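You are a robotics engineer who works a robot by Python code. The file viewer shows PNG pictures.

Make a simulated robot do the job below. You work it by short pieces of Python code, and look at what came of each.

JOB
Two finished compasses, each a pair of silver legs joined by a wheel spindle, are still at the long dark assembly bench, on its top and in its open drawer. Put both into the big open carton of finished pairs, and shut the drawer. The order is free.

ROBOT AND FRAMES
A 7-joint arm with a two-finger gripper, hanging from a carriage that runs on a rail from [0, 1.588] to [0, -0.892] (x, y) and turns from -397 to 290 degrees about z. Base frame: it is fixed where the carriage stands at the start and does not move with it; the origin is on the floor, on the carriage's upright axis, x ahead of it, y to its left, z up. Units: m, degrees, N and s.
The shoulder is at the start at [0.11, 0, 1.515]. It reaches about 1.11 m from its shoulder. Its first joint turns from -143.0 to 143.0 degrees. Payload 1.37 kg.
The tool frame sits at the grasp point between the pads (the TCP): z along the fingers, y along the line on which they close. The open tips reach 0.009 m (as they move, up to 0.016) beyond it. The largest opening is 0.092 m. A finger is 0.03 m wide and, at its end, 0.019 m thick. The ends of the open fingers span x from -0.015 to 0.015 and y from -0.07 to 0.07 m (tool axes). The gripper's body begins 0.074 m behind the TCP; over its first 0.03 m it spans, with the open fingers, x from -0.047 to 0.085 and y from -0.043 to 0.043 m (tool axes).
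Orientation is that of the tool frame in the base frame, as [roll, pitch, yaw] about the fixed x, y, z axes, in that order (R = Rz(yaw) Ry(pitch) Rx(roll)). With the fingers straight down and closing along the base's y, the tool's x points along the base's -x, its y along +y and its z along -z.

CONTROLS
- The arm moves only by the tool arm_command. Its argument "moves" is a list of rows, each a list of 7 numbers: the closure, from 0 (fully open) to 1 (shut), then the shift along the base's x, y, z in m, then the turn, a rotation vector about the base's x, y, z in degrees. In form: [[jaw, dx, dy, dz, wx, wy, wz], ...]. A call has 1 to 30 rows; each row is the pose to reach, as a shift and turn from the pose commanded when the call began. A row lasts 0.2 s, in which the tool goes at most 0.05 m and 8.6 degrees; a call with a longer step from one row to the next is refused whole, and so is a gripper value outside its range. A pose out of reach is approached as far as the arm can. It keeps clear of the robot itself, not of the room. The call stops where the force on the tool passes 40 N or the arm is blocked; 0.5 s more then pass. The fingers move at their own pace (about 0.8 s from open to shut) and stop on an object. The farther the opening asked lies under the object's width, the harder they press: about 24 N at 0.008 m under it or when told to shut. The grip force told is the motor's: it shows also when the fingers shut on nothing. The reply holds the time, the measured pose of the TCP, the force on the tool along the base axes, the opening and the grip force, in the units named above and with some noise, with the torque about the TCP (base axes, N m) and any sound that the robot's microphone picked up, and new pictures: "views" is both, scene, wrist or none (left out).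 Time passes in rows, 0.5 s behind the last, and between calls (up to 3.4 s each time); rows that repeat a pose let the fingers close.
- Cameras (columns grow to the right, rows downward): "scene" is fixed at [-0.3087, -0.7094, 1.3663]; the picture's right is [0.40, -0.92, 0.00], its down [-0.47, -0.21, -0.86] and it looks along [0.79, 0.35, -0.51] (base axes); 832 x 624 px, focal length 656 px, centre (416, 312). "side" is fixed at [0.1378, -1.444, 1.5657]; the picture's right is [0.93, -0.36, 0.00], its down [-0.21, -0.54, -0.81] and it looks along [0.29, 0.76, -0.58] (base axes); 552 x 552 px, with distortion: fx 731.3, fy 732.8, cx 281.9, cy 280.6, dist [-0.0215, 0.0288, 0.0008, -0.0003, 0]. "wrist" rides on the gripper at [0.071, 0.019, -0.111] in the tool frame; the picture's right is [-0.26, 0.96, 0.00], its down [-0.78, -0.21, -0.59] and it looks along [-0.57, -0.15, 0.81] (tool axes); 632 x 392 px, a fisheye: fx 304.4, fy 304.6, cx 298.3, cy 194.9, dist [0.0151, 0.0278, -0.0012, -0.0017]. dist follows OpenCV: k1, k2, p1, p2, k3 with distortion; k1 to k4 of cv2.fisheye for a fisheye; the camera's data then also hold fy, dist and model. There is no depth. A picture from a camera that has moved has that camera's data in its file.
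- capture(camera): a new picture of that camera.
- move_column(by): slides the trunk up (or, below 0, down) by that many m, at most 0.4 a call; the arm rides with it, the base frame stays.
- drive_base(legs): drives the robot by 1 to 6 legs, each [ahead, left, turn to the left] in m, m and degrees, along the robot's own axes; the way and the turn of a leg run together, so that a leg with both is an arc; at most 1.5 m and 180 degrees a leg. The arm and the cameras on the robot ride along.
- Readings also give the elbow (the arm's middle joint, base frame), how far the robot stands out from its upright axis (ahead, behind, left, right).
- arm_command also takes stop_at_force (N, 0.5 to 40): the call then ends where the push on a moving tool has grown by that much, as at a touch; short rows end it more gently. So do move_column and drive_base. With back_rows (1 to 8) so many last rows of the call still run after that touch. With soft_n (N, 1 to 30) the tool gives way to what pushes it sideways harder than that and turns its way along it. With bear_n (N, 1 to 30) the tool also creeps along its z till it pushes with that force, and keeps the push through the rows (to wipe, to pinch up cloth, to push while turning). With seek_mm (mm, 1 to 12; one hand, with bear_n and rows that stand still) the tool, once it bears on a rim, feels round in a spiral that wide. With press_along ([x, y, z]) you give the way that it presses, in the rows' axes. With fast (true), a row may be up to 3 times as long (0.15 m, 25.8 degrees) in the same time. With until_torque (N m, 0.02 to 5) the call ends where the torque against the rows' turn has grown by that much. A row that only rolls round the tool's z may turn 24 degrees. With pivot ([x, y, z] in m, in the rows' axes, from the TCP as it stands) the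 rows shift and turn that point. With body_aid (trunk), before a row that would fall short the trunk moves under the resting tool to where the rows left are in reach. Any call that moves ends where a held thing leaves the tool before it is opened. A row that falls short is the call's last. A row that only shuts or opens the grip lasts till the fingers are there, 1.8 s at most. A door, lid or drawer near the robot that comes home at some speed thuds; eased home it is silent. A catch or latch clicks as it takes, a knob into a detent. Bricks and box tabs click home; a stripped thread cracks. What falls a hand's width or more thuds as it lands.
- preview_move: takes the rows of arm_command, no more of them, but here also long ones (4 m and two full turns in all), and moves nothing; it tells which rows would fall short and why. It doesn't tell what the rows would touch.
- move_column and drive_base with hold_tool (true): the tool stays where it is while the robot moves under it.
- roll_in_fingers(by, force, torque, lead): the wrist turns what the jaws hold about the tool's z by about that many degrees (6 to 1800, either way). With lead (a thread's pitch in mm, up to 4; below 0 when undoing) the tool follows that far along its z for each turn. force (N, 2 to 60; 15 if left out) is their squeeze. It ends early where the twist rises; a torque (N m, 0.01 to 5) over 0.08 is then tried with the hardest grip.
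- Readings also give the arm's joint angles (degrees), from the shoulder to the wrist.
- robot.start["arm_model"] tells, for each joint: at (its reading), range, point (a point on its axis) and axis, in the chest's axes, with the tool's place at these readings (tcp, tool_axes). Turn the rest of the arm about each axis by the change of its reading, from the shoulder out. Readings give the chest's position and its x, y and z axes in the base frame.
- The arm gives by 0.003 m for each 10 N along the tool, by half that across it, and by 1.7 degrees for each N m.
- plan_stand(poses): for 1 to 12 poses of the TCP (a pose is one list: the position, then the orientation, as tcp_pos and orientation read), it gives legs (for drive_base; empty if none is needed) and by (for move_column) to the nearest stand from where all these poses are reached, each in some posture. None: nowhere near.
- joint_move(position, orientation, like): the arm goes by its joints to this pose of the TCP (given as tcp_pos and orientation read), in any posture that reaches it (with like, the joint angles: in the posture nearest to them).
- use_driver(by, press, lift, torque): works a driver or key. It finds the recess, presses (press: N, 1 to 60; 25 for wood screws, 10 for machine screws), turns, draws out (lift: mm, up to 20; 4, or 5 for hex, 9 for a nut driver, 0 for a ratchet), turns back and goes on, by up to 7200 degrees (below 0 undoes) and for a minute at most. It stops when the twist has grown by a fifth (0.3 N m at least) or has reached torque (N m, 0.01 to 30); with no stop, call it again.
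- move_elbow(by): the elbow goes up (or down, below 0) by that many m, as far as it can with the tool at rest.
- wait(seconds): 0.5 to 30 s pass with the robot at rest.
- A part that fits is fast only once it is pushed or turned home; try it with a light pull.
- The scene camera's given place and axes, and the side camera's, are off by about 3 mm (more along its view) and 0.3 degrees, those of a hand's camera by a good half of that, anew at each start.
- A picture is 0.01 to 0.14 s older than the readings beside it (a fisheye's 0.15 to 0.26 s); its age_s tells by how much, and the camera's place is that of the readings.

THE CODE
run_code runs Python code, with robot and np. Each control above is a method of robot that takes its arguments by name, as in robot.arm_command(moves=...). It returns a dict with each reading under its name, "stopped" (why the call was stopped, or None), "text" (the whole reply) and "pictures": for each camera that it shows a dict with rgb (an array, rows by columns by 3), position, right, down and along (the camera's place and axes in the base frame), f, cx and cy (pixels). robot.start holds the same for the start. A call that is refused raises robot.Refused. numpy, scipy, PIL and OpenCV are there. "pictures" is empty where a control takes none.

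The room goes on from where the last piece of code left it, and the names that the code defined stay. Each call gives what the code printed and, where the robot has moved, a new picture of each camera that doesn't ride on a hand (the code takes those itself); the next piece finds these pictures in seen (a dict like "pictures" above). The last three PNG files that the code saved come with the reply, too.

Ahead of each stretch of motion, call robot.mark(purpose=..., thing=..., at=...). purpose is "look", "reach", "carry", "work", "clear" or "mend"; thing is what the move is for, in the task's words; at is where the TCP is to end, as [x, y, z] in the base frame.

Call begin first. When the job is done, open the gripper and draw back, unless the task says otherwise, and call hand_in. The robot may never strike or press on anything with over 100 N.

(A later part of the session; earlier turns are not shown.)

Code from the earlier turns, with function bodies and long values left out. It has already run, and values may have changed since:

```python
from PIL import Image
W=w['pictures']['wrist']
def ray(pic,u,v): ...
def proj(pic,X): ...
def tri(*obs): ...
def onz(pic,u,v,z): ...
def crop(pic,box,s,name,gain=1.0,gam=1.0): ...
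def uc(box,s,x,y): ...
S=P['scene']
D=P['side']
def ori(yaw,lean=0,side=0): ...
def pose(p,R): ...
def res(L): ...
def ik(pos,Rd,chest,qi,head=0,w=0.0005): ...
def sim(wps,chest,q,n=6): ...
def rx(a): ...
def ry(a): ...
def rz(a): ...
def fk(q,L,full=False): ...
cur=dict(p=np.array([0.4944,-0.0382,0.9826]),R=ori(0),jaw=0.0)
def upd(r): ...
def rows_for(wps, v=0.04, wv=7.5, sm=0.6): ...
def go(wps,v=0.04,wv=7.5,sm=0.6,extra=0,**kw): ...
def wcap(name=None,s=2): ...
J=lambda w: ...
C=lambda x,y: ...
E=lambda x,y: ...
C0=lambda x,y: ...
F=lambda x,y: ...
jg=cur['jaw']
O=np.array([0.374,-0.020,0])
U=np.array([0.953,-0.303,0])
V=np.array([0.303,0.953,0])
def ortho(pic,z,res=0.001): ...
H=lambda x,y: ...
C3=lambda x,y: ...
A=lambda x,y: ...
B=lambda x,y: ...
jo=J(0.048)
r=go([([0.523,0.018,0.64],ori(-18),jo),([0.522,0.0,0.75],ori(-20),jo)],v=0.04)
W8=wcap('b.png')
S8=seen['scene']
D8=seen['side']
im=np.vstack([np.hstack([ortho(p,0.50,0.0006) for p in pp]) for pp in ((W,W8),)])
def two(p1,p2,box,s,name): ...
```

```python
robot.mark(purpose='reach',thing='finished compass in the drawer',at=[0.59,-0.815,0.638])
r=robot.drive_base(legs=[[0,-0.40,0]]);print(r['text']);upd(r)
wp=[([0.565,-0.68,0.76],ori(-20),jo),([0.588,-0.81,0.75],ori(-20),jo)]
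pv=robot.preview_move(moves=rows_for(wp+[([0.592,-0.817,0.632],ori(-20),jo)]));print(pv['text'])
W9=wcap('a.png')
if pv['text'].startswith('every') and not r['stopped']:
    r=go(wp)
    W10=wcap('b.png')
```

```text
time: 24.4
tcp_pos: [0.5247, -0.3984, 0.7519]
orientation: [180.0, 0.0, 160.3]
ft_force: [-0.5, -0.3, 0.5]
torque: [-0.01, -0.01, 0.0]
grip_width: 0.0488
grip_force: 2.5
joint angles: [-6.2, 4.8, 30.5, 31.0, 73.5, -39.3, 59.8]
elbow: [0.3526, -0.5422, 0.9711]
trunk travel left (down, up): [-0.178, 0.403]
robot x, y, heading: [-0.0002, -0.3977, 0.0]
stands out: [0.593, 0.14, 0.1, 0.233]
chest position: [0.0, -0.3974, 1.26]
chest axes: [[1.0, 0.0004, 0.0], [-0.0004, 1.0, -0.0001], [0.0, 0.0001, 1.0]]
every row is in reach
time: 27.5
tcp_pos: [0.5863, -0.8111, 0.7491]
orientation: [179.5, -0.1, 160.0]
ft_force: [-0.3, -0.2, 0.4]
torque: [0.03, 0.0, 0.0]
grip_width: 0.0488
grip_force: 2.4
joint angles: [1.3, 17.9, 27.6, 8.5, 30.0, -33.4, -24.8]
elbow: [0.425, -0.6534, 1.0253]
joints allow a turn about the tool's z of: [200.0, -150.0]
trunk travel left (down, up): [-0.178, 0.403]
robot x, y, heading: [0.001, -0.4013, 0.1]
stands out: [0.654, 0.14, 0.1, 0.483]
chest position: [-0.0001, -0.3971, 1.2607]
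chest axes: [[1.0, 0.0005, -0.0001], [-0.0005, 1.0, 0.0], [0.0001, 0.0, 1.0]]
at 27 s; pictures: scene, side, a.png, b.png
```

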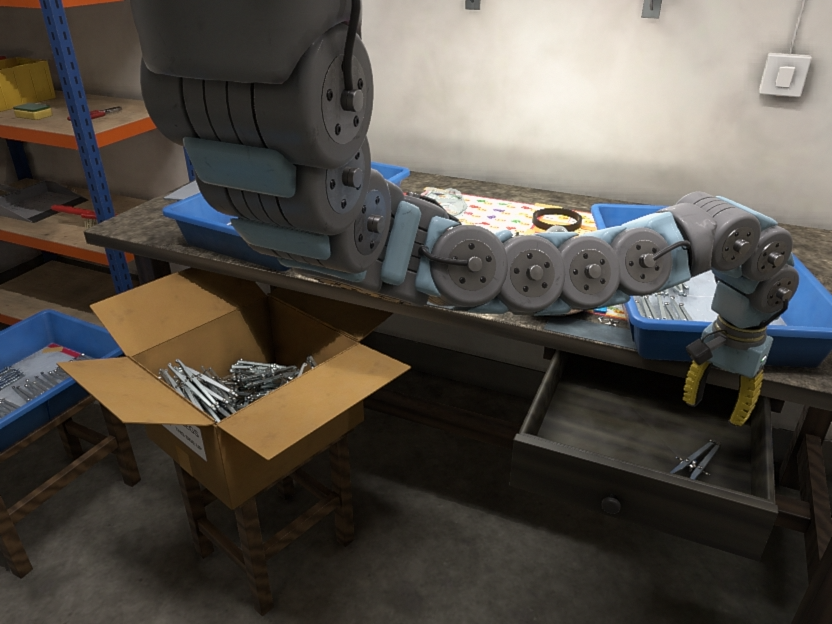

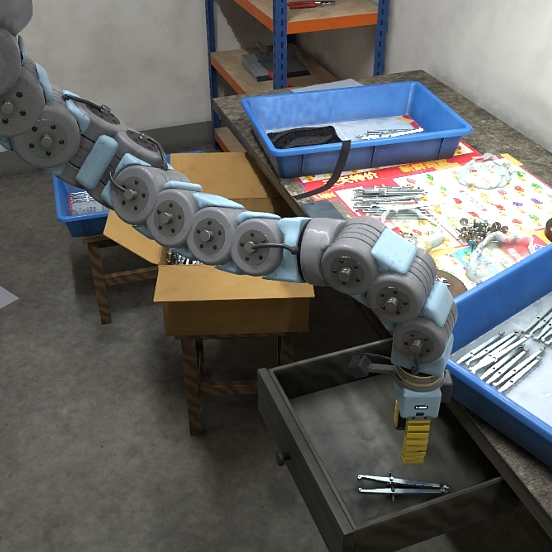

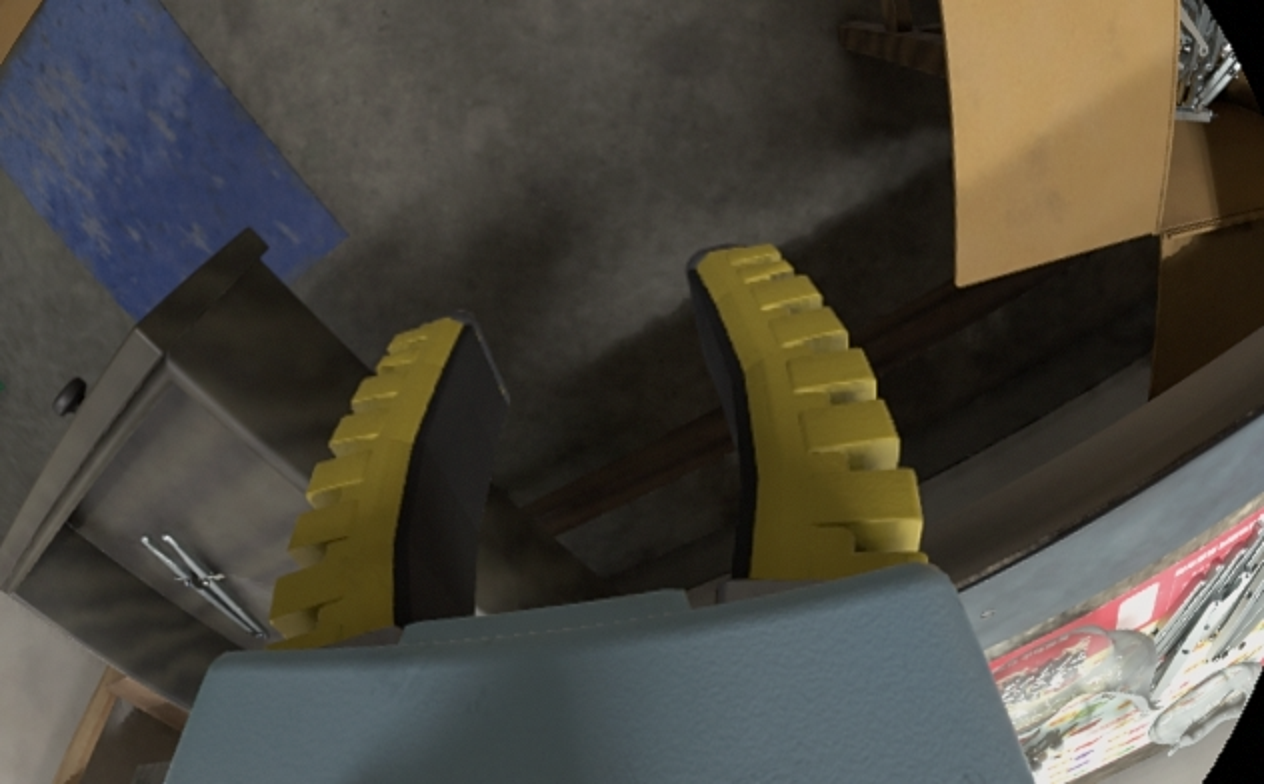

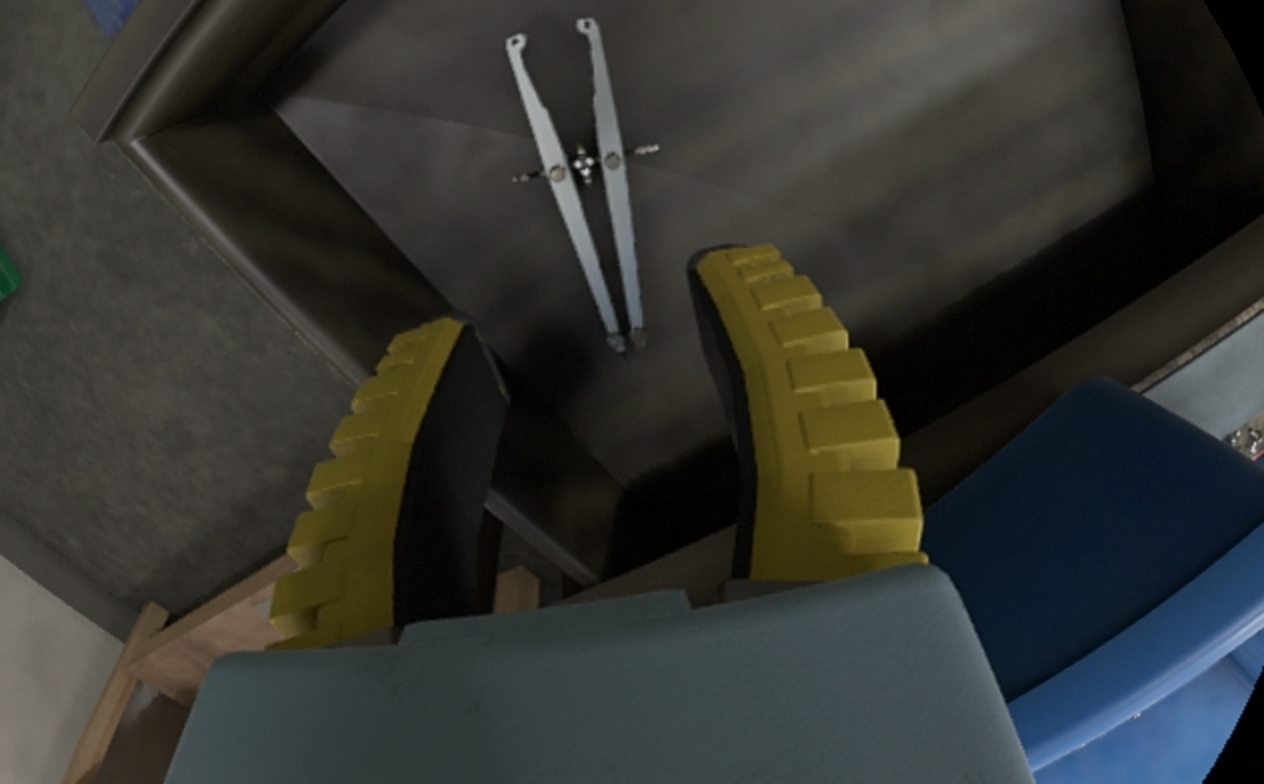

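```python
M=lambda x,y:(W9,)+uc((0,0),2,x,y)
N=lambda x,y:(W10,)+uc((0,0),2,x,y)
A=lambda x,y:(S,)+uc((490,330),4,x,y)
B=lambda x,y:(D,)+uc((240,320),4,x,y)
print('eyes',tri(M(145,540),N(515,42)),tri(M(166,538),N(586,25)))
print('spindle',tri(M(175,578),N(513,180)),tri(M(224,577),N(659,148)))
print('piv',tri(N(557,174),A(840,551),B(611,678)),tri(N(613,160),A(787,522),B(606,636)))
print('piv S',tri(N(557,174),A(840,551)),'D',tri(N(557,174),B(611,678)))
print('floor corner',tri(M(68,523),N(273,106)))
print('front corner',tri(M(5,592),N(100,142)))
for z in (0.628,0.632,0.636):
    a,b=onz(*N(557,174),z),onz(*N(613,160),z);c,d=onz(*N(616,342),z-0.006),onz(*N(638,336),z-0.006)
    m=(a+b)/2;e=(c+d)/2;print(z,m,e,np.linalg.norm(e-m),np.degrees(np.arctan2(*(e-m)[[1,0]])),np.linalg.norm(a-b))
print('tray rim',[onz(*N(*p),0.81) for p in ((1005,703),(1130,627),(1262,528))])
```

```text
eyes (array([ 0.5202, -0.7975,  0.635 ]), [0.0, 0.0]) (array([ 0.5298, -0.7742,  0.6352]), [0.0003, 0.0003])
spindle (array([ 0.5614, -0.8315,  0.6292]), [0.0002, 0.0002]) (array([ 0.5833, -0.7787,  0.6303]), [0.0, 0.0])
piv (array([ 0.5685, -0.8134,  0.6283]), [0.0033, 0.0026, 0.0011]) (array([ 0.577 , -0.7932,  0.6274]), [0.0029, 0.0026, 0.0012])
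piv S (array([ 0.5699, -0.8139,  0.6269]), [0.0029, 0.0029]) D (array([ 0.5678, -0.8154,  0.6314]), [0.0016, 0.0016])
floor corner (array([ 0.4705, -0.8931,  0.6186]), [0.0028, 0.0028])
front corner (array([ 0.4557, -0.9032,  0.6992]), [0.0021, 0.0021])
0.628 [ 0.57395 -0.80625  0.628  ] [ 0.65065 -0.8382   0.622  ] 0.08330481678750636 -22.614560520011995 0.02215626322284509
0.632 [ 0.5731 -0.8056  0.632 ] [ 0.64855 -0.837    0.626  ] 0.0819430442441578 -22.59559621758205 0.021840329667841503
0.636 [ 0.5723 -0.8049  0.636 ] [ 0.6464 -0.8358  0.63  ] 0.08050850886707572 -22.636333984526537 0.021395326592506023
tray rim [array([ 0.6894, -0.7614,  0.81  ]), array([ 0.6801, -0.7274,  0.81  ]), array([ 0.67  , -0.6908,  0.81  ])]
at 27 s; pictures: none, as the robot has not moved
```

```python
G2=np.array([0.5927,-0.8122,0.637]);R2=ori(-22.5)
robot.mark(purpose='reach',thing='finished compass in the drawer',at=G2.tolist())
r=go([(G2+[0,0,0.02],R2,jo)],v=0.035)
W11=wcap('a.png')
err=np.array(r['tcp_pos'])-cur['p'];print(err)
if not r['stopped']:
    r=go([(G2,R2,jo)],v=0.01,stop_at_force=4)
    W12=wcap('b.png')
```

```text
time: 29.0
tcp_pos: [0.5923, -0.8128, 0.6569]
orientation: [-180.0, 0.0, 157.6]
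ft_force: [0.5, 0.5, 0.3]
torque: [0.0, 0.01, 0.0]
grip_width: 0.0488
grip_force: 2.6
joint angles: [11.0, 20.4, 18.8, 3.0, 17.4, -26.3, -26.0]
elbow: [0.4527, -0.6566, 0.9984]
joints allow a turn about the tool's z of: [200.0, -150.0]
trunk travel left (down, up): [-0.178, 0.403]
robot x, y, heading: [0.001, -0.4013, 0.1]
stands out: [0.659, 0.14, 0.1, 0.483]
chest position: [0.0002, -0.3971, 1.2607]
chest axes: [[1.0, 0.0005, 0.0002], [-0.0005, 1.0, 0.0], [-0.0002, 0.0, 1.0]]
[-4.e-04 -6.e-04 -1.e-04]
time: 30.4
tcp_pos: [0.5914, -0.8111, 0.6367]
orientation: [-180.0, 0.0, 157.4]
ft_force: [-0.2, 0.9, 1.8]
torque: [-0.04, 0.03, 0.0]
grip_width: 0.0488
grip_force: 2.4
joint angles: [15.5, 20.9, 15.7, 1.8, 14.4, -24.7, -25.5]
elbow: [0.4537, -0.6583, 0.9929]
joints allow a turn about the tool's z of: [200.0, -150.0]
trunk travel left (down, up): [-0.178, 0.403]
robot x, y, heading: [0.001, -0.4013, 0.1]
stands out: [0.658, 0.14, 0.1, 0.482]
chest position: [0.0001, -0.3971, 1.2607]
chest axes: [[1.0, 0.0004, 0.0], [-0.0004, 1.0, 0.0], [0.0, 0.0, 1.0]]
at 30 s; pictures: scene, side, a.png, b.png
```

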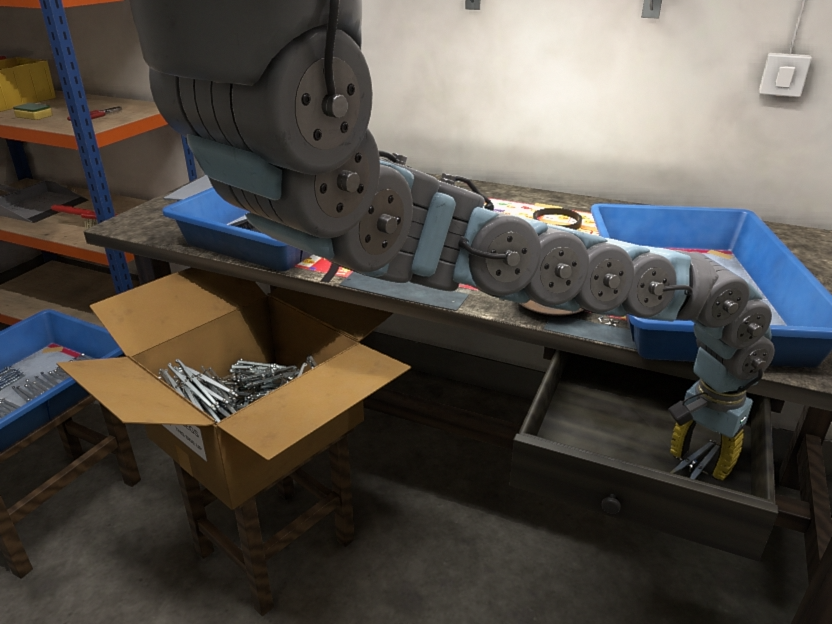

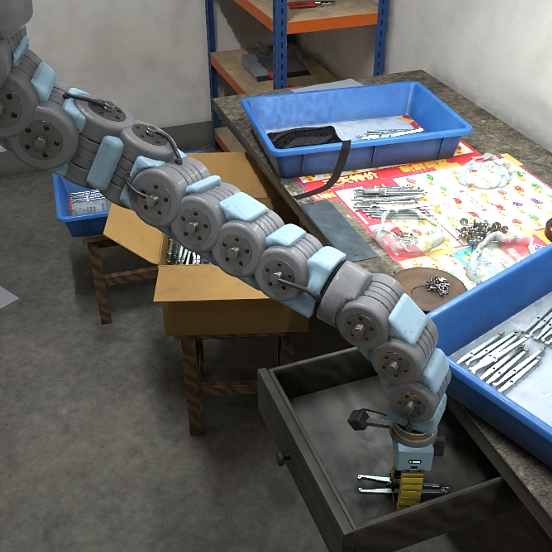

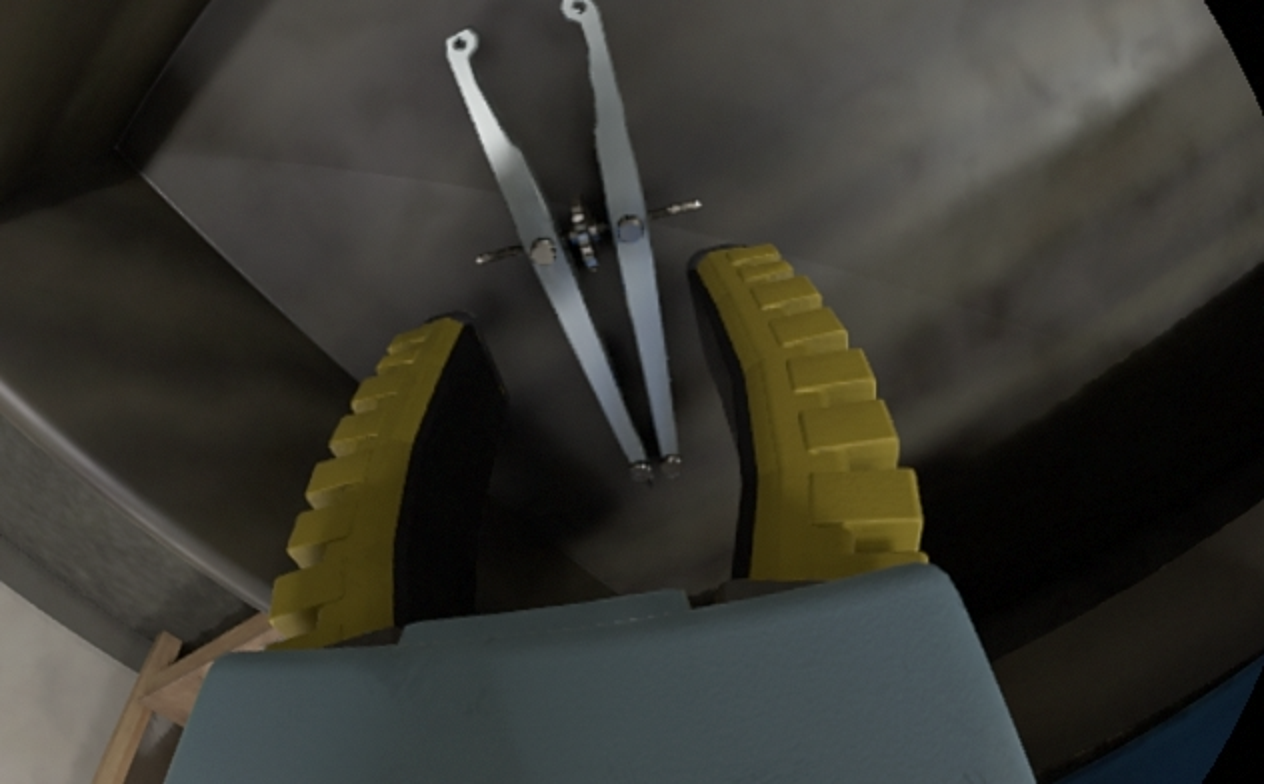

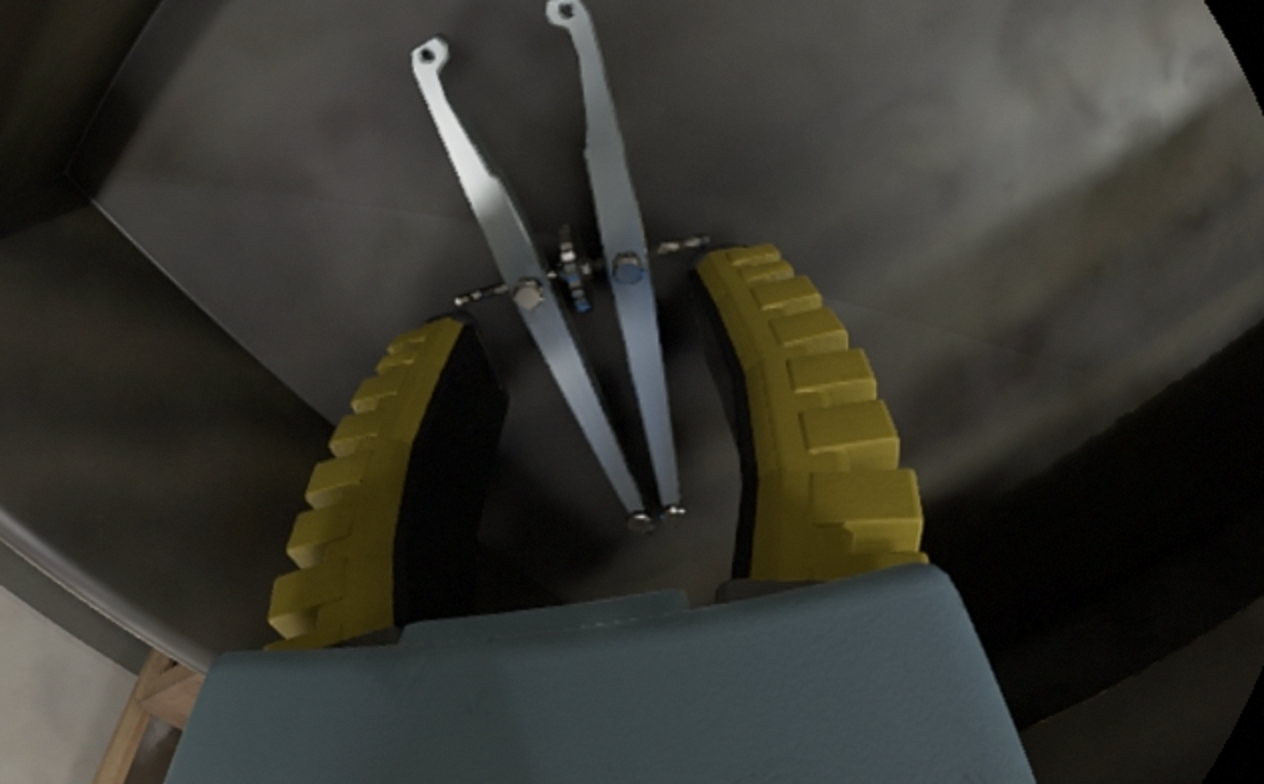

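```python
jg=J(0.014)
r=robot.arm_command(moves=[[jg,0,0,0,0,0,0]]);cur['jaw']=jg;print(r['grip_width'],r['grip_force'],r['ft_force'])
W13=wcap('a.png')
DP=O+0.125*U+0.066*V;print(DP)
wp=[([0.585,-0.805,0.75],R2,jg),([0.555,-0.68,0.765],ori(-22),jg),([0.53,-0.42,0.76],ori(-20),jg),([0.515,-0.05,0.70],ori(-18),jg),(DP+[0,0,0.63],ori(-18),jg)]
sim([(cur['p'],cur['R'])]+[w[:2] for w in wp]+[(DP+[0,0,0.52],ori(-18))],np.array(r['chest position']),np.array(r['joint angles']))
pv=robot.preview_move(moves=rows_for(wp+[(DP+[0,0,0.51],ori(-18),jg)],v=0.05));print(pv['text'],len(rows_for(wp)))
if pv['text'].startswith('every') and 0.018<r['grip_width']<0.032:
    robot.mark(purpose='carry',thing='finished compass from the drawer to the carton',at=(DP+[0,0,0.54]).tolist())
    r=go(wp)
    W14=wcap('b.png')
```

```text
0.0224 19.5 [-2.2, -0.5, 4.0]
[0.513123 0.005023 0.      ]
[ 0.585 -0.805  0.75 ] [ -9.  23.  32.   2.  20. -29. -32.] 0.0 elbow [ 0.46 -0.63  1.07] minz 1.06
[ 0.555 -0.68   0.765] [-11.  37.  36. -13. -29. -18. -18.] 0.0309 elbow [ 0.48 -0.61  1.18] minz 1.13
[ 0.53 -0.42  0.76] [-37.  37.  36. -16. -35. -18.  15.] 0.0824 elbow [ 0.53 -0.41  1.16] minz 1.1
[ 0.515 -0.05   0.7  ] [-79.  37.  35. -17. -35. -11.  57.] 0.0782 elbow [ 0.43 -0.12  1.15] minz 1.09
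[0.513 0.005 0.63 ] [-72.  30.  20. -13.   0. -12.  50.] 0.0 elbow [ 0.41 -0.06  1.08] minz 1.02
[0.513 0.005 0.52 ] [-56.  21.   7.  -4.   8. -16.  57.] 0.0 elbow [ 0.4  -0.09  0.94] minz 0.9
every row is in reach 26
time: 37.5
tcp_pos: [0.512, 0.0081, 0.629]
orientation: [180.0, 0.2, 161.9]
ft_force: [0.2, -0.5, -0.3]
torque: [0.01, 0.01, 0.0]
grip_width: 0.0217
grip_force: 19.3
joint angles: [-74.9, 11.2, 21.2, 13.5, 34.2, -31.6, 69.6]
elbow: [0.3676, -0.1694, 0.9181]
joints allow a turn about the tool's z of: [120.0, -240.0]
trunk travel left (down, up): [-0.178, 0.403]
robot x, y, heading: [0.001, -0.4013, 0.1]
stands out: [0.577, 0.14, 0.474, 0.122]
chest position: [0.0007, -0.3981, 1.261]
chest axes: [[1.0, 0.0004, 0.0], [-0.0004, 1.0, 0.0], [0.0, 0.0, 1.0]]
at 38 s; pictures: scene, side, a.png, b.png
```

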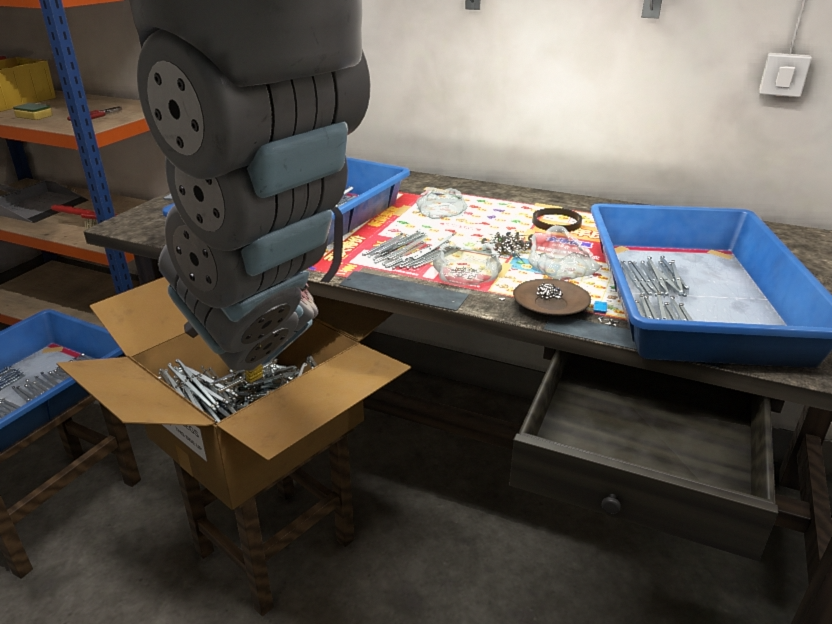

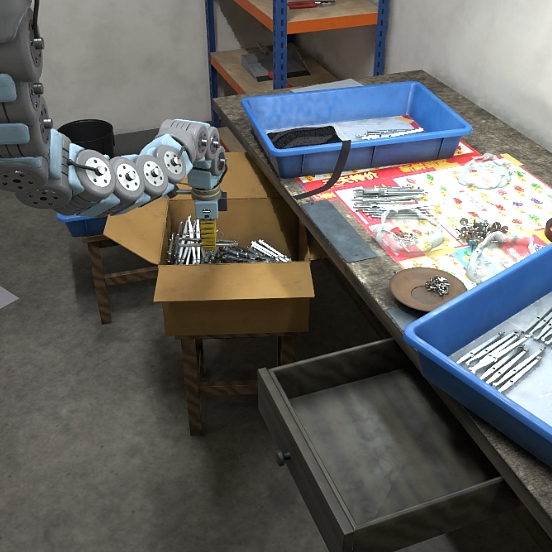

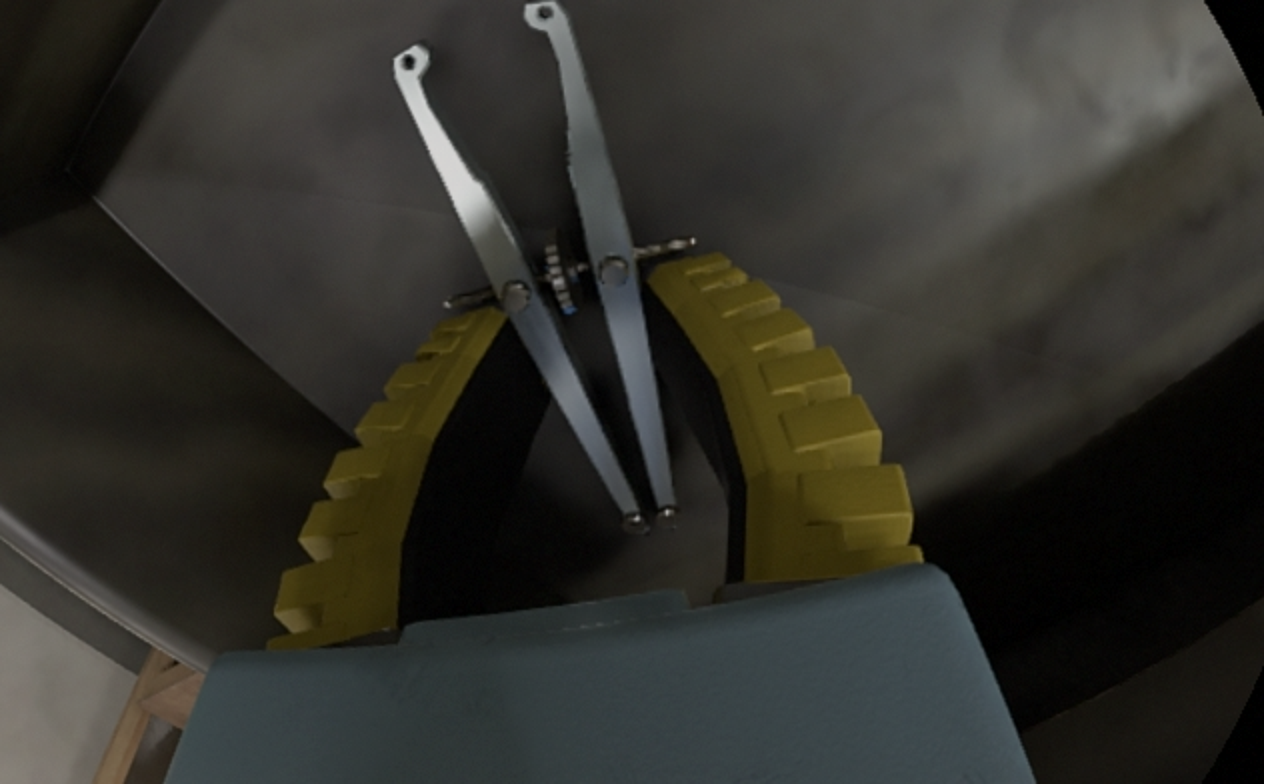

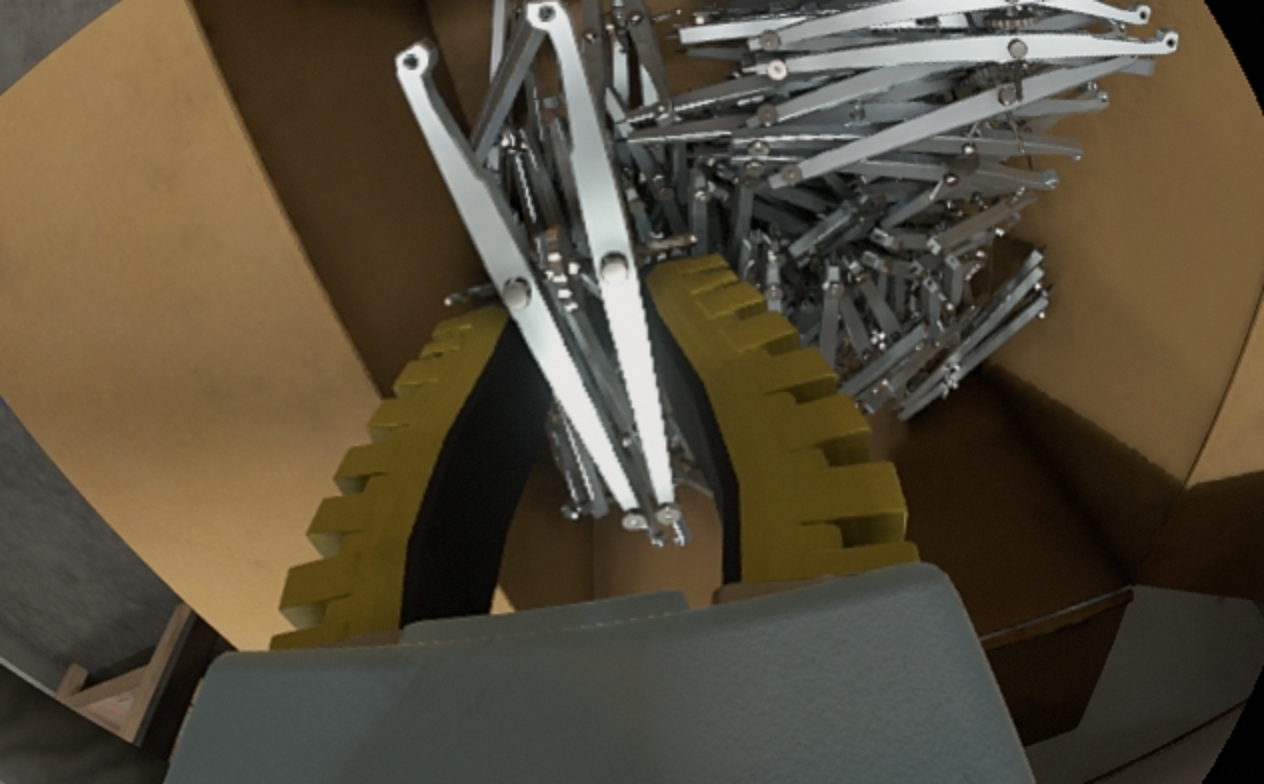

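```python
robot.mark(purpose='carry',thing='finished compass from the drawer into the carton',at=(DP+[0,0,0.52]).tolist())
r=go([(DP+[0,0,0.552],ori(-18),jg)],v=0.025)
W15=wcap('a.png')
two(W14,W15,(200,0,440,200),3,'b.png')
```

```text
time: 39.0
tcp_pos: [0.5103, 0.0043, 0.5514]
orientation: [180.0, 0.2, 161.8]
ft_force: [0.0, -0.6, -0.7]
torque: [-0.04, 0.0, -0.04]
grip_width: 0.0217
grip_force: 18.8
joint angles: [-77.4, 14.4, 18.6, 5.4, 27.2, -24.4, 59.8]
elbow: [0.3573, -0.1286, 0.9081]
joints allow a turn about the tool's z of: [120.0, -230.0]
trunk travel left (down, up): [-0.178, 0.403]
robot x, y, heading: [0.001, -0.4013, 0.1]
stands out: [0.578, 0.14, 0.47, 0.122]
chest position: [0.0008, -0.3981, 1.2607]
chest axes: [[1.0, 0.0004, 0.0], [-0.0004, 1.0, 0.0], [0.0, 0.0, 1.0]]
at 39 s; pictures: scene, side, a.png, b.png
```

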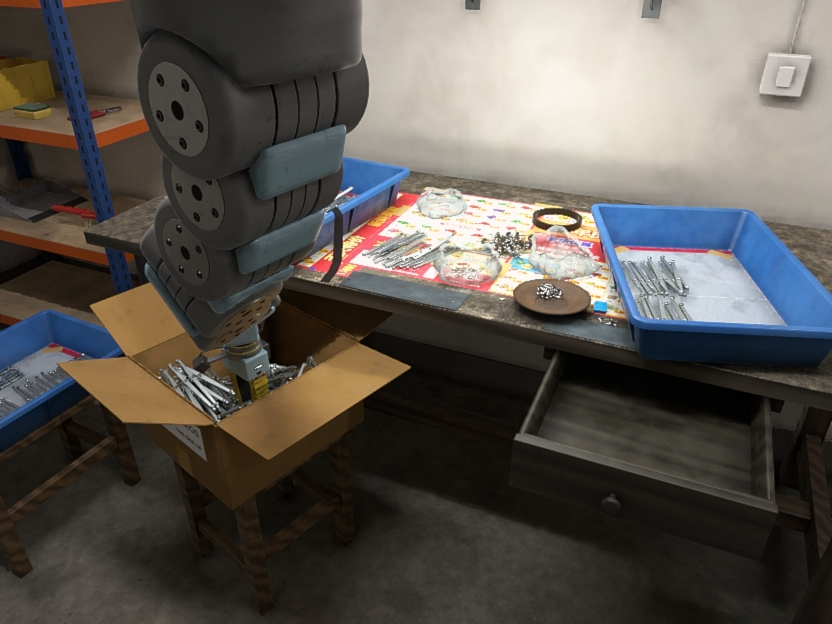

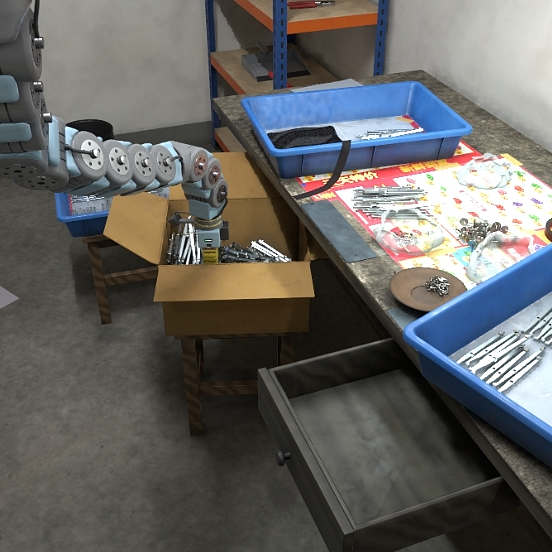

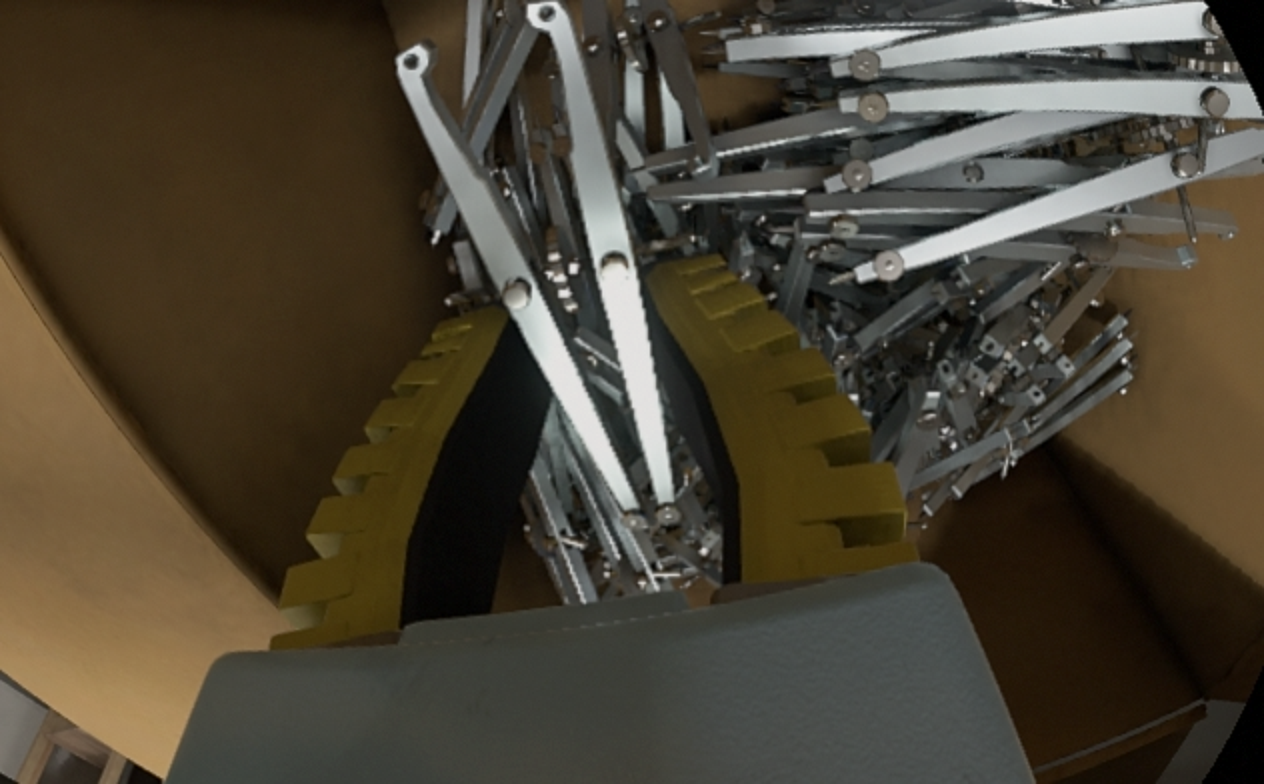

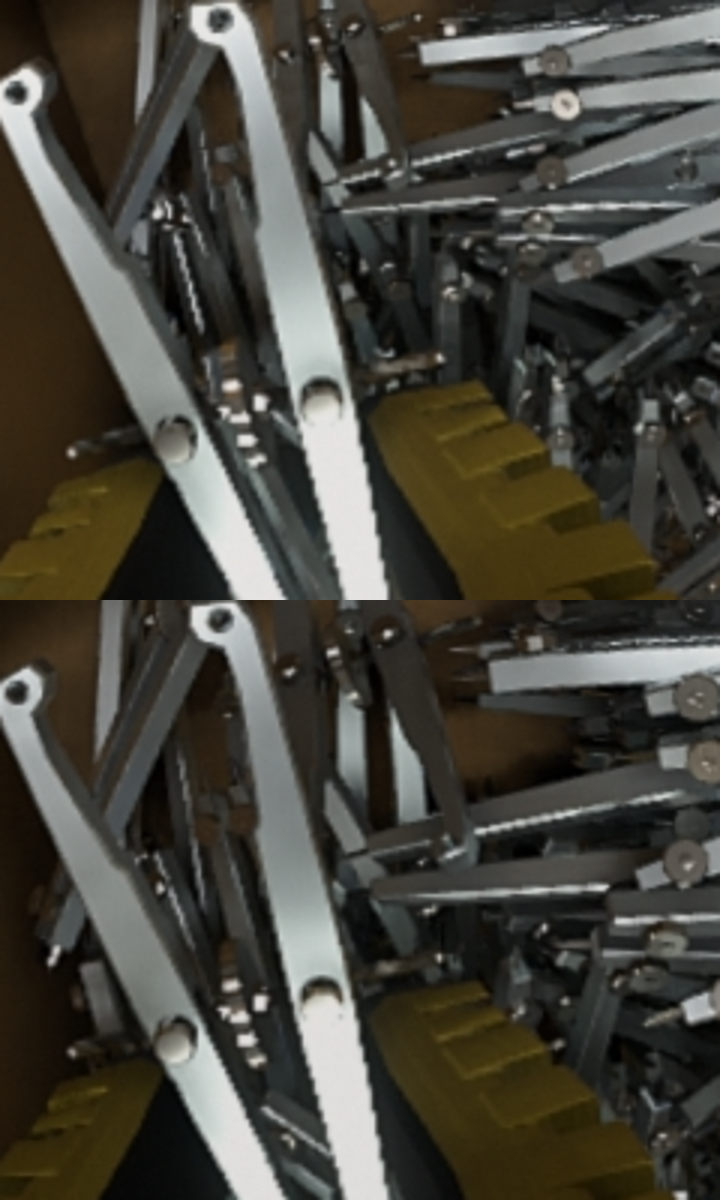

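```python
M=lambda x,y:(W14,)+uc((0,0),2,x,y)
N=lambda x,y:(W15,)+uc((0,0),2,x,y)
Q=lambda x,y:(W8,)+uc((0,0),2,x,y)
def uv(t): X=t[0];return round((X-O)@U,3),round((X-O)@V,3),X[2],t[1]
for a,b in (((791,175),(888,266)),((777,69),(873,107)),((767,114),(856,175)),((758,148),(843,226)),((590,36),(592,46)),((665,115),(706,168)),((628,140),(650,192)),((627,441),(643,585))):
    print(a,uv(tri(M(*a),N(*b))))
print(uv(tri(Q(572,272),N(560,542))),uv(tri(Q(622,278),N(655,582))))
crop(W15,(240,150,380,310),7,'a.png',gam=0.8);crop(W8,(240,40,380,200),7,'b.png',gam=0.8)
```

```text
(791, 175) (np.float64(0.126), np.float64(0.139), np.float64(0.5285), [0.0003, 0.0003])
(777, 69) (np.float64(0.089), np.float64(0.144), np.float64(0.5136), [0.0005, 0.0005])
(767, 114) (np.float64(0.105), np.float64(0.136), np.float64(0.5169), [0.0002, 0.0002])
(758, 148) (np.float64(0.115), np.float64(0.13), np.float64(0.5227), [0.0002, 0.0002])
(590, 36) (np.float64(0.072), np.float64(0.077), np.float64(0.3442), [0.0006, 0.0006])
(665, 115) (np.float64(0.101), np.float64(0.101), np.float64(0.4973), [0.0002, 0.0002])
(628, 140) (np.float64(0.115), np.float64(0.084), np.float64(0.4635), [0.0004, 0.0004])
(627, 441) (np.float64(0.228), np.float64(0.052), np.float64(0.5313), [0.0, 0.0])
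(np.float64(0.216), np.float64(0.023), np.float64(0.5145), [0.0008, 0.0008]) (np.float64(0.218), np.float64(0.055), np.float64(0.5381), [0.0022, 0.0022])
at 39 s; pictures: a.png, b.png
```

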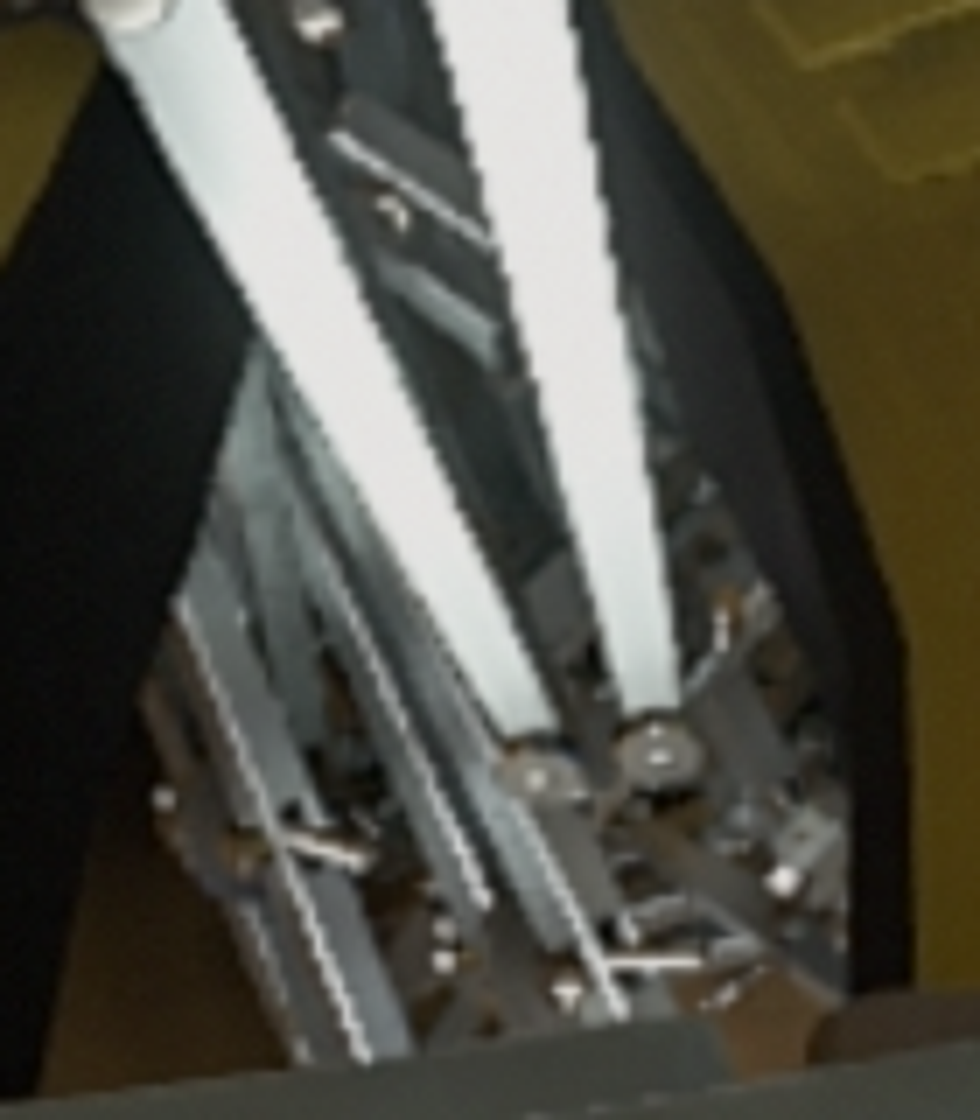

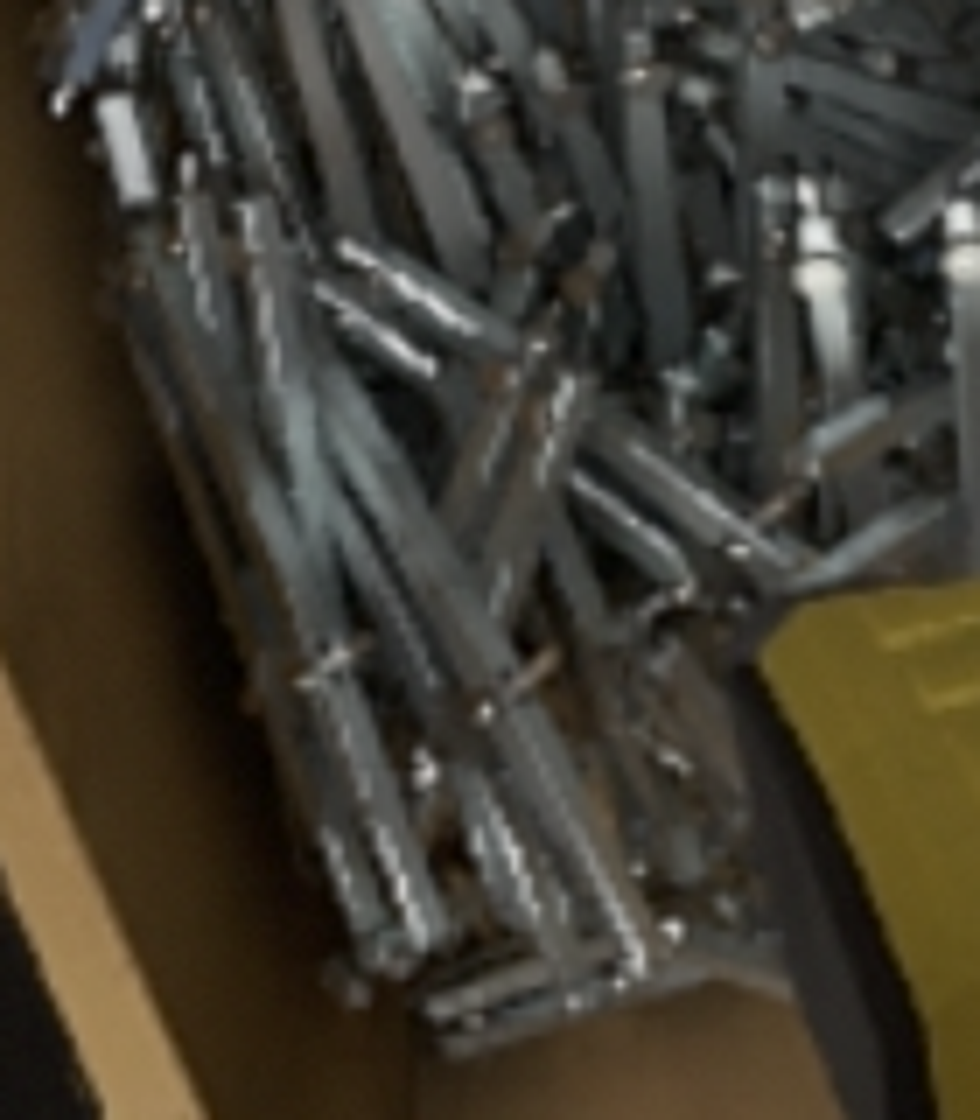

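```python
robot.mark(purpose='carry',thing='finished compass from the drawer into the carton',at=(DP+[0,0,0.533]).tolist())
r=go([(DP+[0,0,0.533],ori(-18),jg)],v=0.01,stop_at_force=2.5)
W16=wcap('a.png')
robot.mark(purpose='clear',thing='finished compass in the carton',at=(DP+[0,0,0.67]).tolist())
jo=J(0.038)
r=robot.arm_command(moves=[[jo,0,0,0,0,0,0]]);cur['jaw']=jo;print(r['text'])
W17=wcap('b.png')
A=lambda x,y:(S,)+uc((490,330),4,x,y)
B=lambda x,y:(D,)+uc((240,320),4,x,y)
print('knob',tri(A(484,700),B(160,552),(W9,)+uc((0,0),2,69,397)),tri(B(160,552),(W9,)+uc((0,0),2,69,397)))
RP=ori(0,-60);print(RP.as_matrix().round(2))
wp=[(DP+[0,0,0.67],ori(-18),jo),([0.42,-0.3,0.70],ori(-10,-25),0.8),([0.36,-0.56,0.67],ori(-3,-52),0.9),([0.372,-0.70,0.642],RP,0.95),([0.70,-0.70,0.642],RP,0.95)]
rows=rows_for(wp,v=0.05);print(len(rows),robot.preview_move(moves=rows)['text'])
```

```text
time: 40.7
tcp_pos: [0.5117, 0.0054, 0.533]
orientation: [-179.9, 0.2, 161.8]
ft_force: [-0.1, -0.1, -0.5]
torque: [0.02, -0.02, -0.02]
grip_width: 0.0213
grip_force: 18.6
joint angles: [-73.0, 16.7, 15.6, 2.1, 21.4, -21.4, 56.7]
elbow: [0.3656, -0.1127, 0.9128]
joints allow a turn about the tool's z of: [120.0, -230.0]
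trunk travel left (down, up): [-0.178, 0.403]
robot x, y, heading: [0.001, -0.4013, 0.1]
stands out: [0.579, 0.14, 0.469, 0.122]
chest position: [0.0007, -0.3981, 1.2607]
chest axes: [[1.0, 0.0004, 0.0], [-0.0004, 1.0, -0.0001], [0.0, 0.0001, 1.0]]
time: 41.4
tcp_pos: [0.5118, 0.0061, 0.5321]
orientation: [-179.9, 0.2, 161.8]
ft_force: [-0.2, 0.9, 0.0]
mean force: [-0.07, 0.07, -0.61]
torque: [-0.01, 0.01, 0.02]
grip_width: 0.039
grip_force: 2.7
joint angles: [-72.4, 17.0, 15.2, 1.8, 20.7, -21.2, 56.7]
elbow: [0.3638, -0.1091, 0.9165]
joints allow a turn about the tool's z of: [120.0, -230.0]
trunk travel left (down, up): [-0.178, 0.403]
robot x, y, heading: [0.001, -0.4013, 0.1]
stands out: [0.579, 0.14, 0.47, 0.122]
chest position: [0.0007, -0.3982, 1.2607]
chest axes: [[1.0, 0.0004, 0.0], [-0.0004, 1.0, -0.0001], [0.0, 0.0001, 1.0]]
knob (array([ 0.4203, -0.6987,  0.6424]), [0.0029, 0.0018, 0.0023]) (array([ 0.4203, -0.7016,  0.6431]), [0.0004, 0.0004])
[[-0.5   0.    0.87]
 [ 0.    1.    0.  ]
 [-0.87  0.   -0.5 ]]
26 would fall short: row 9, 10, 11, 12, 13, 14, 15, 16, 17, 18, 19, 20, 21, 22, 23 (row 9: joint 3, 4 at its end (1 is at the shoulder); short by 0.004 m and 0.0 degrees; another posture of the arm reaches the last pose; with body_aid the robot looks for a place from which the rows are in reach)
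at 42 s; pictures: scene, side, a.png, b.png
```

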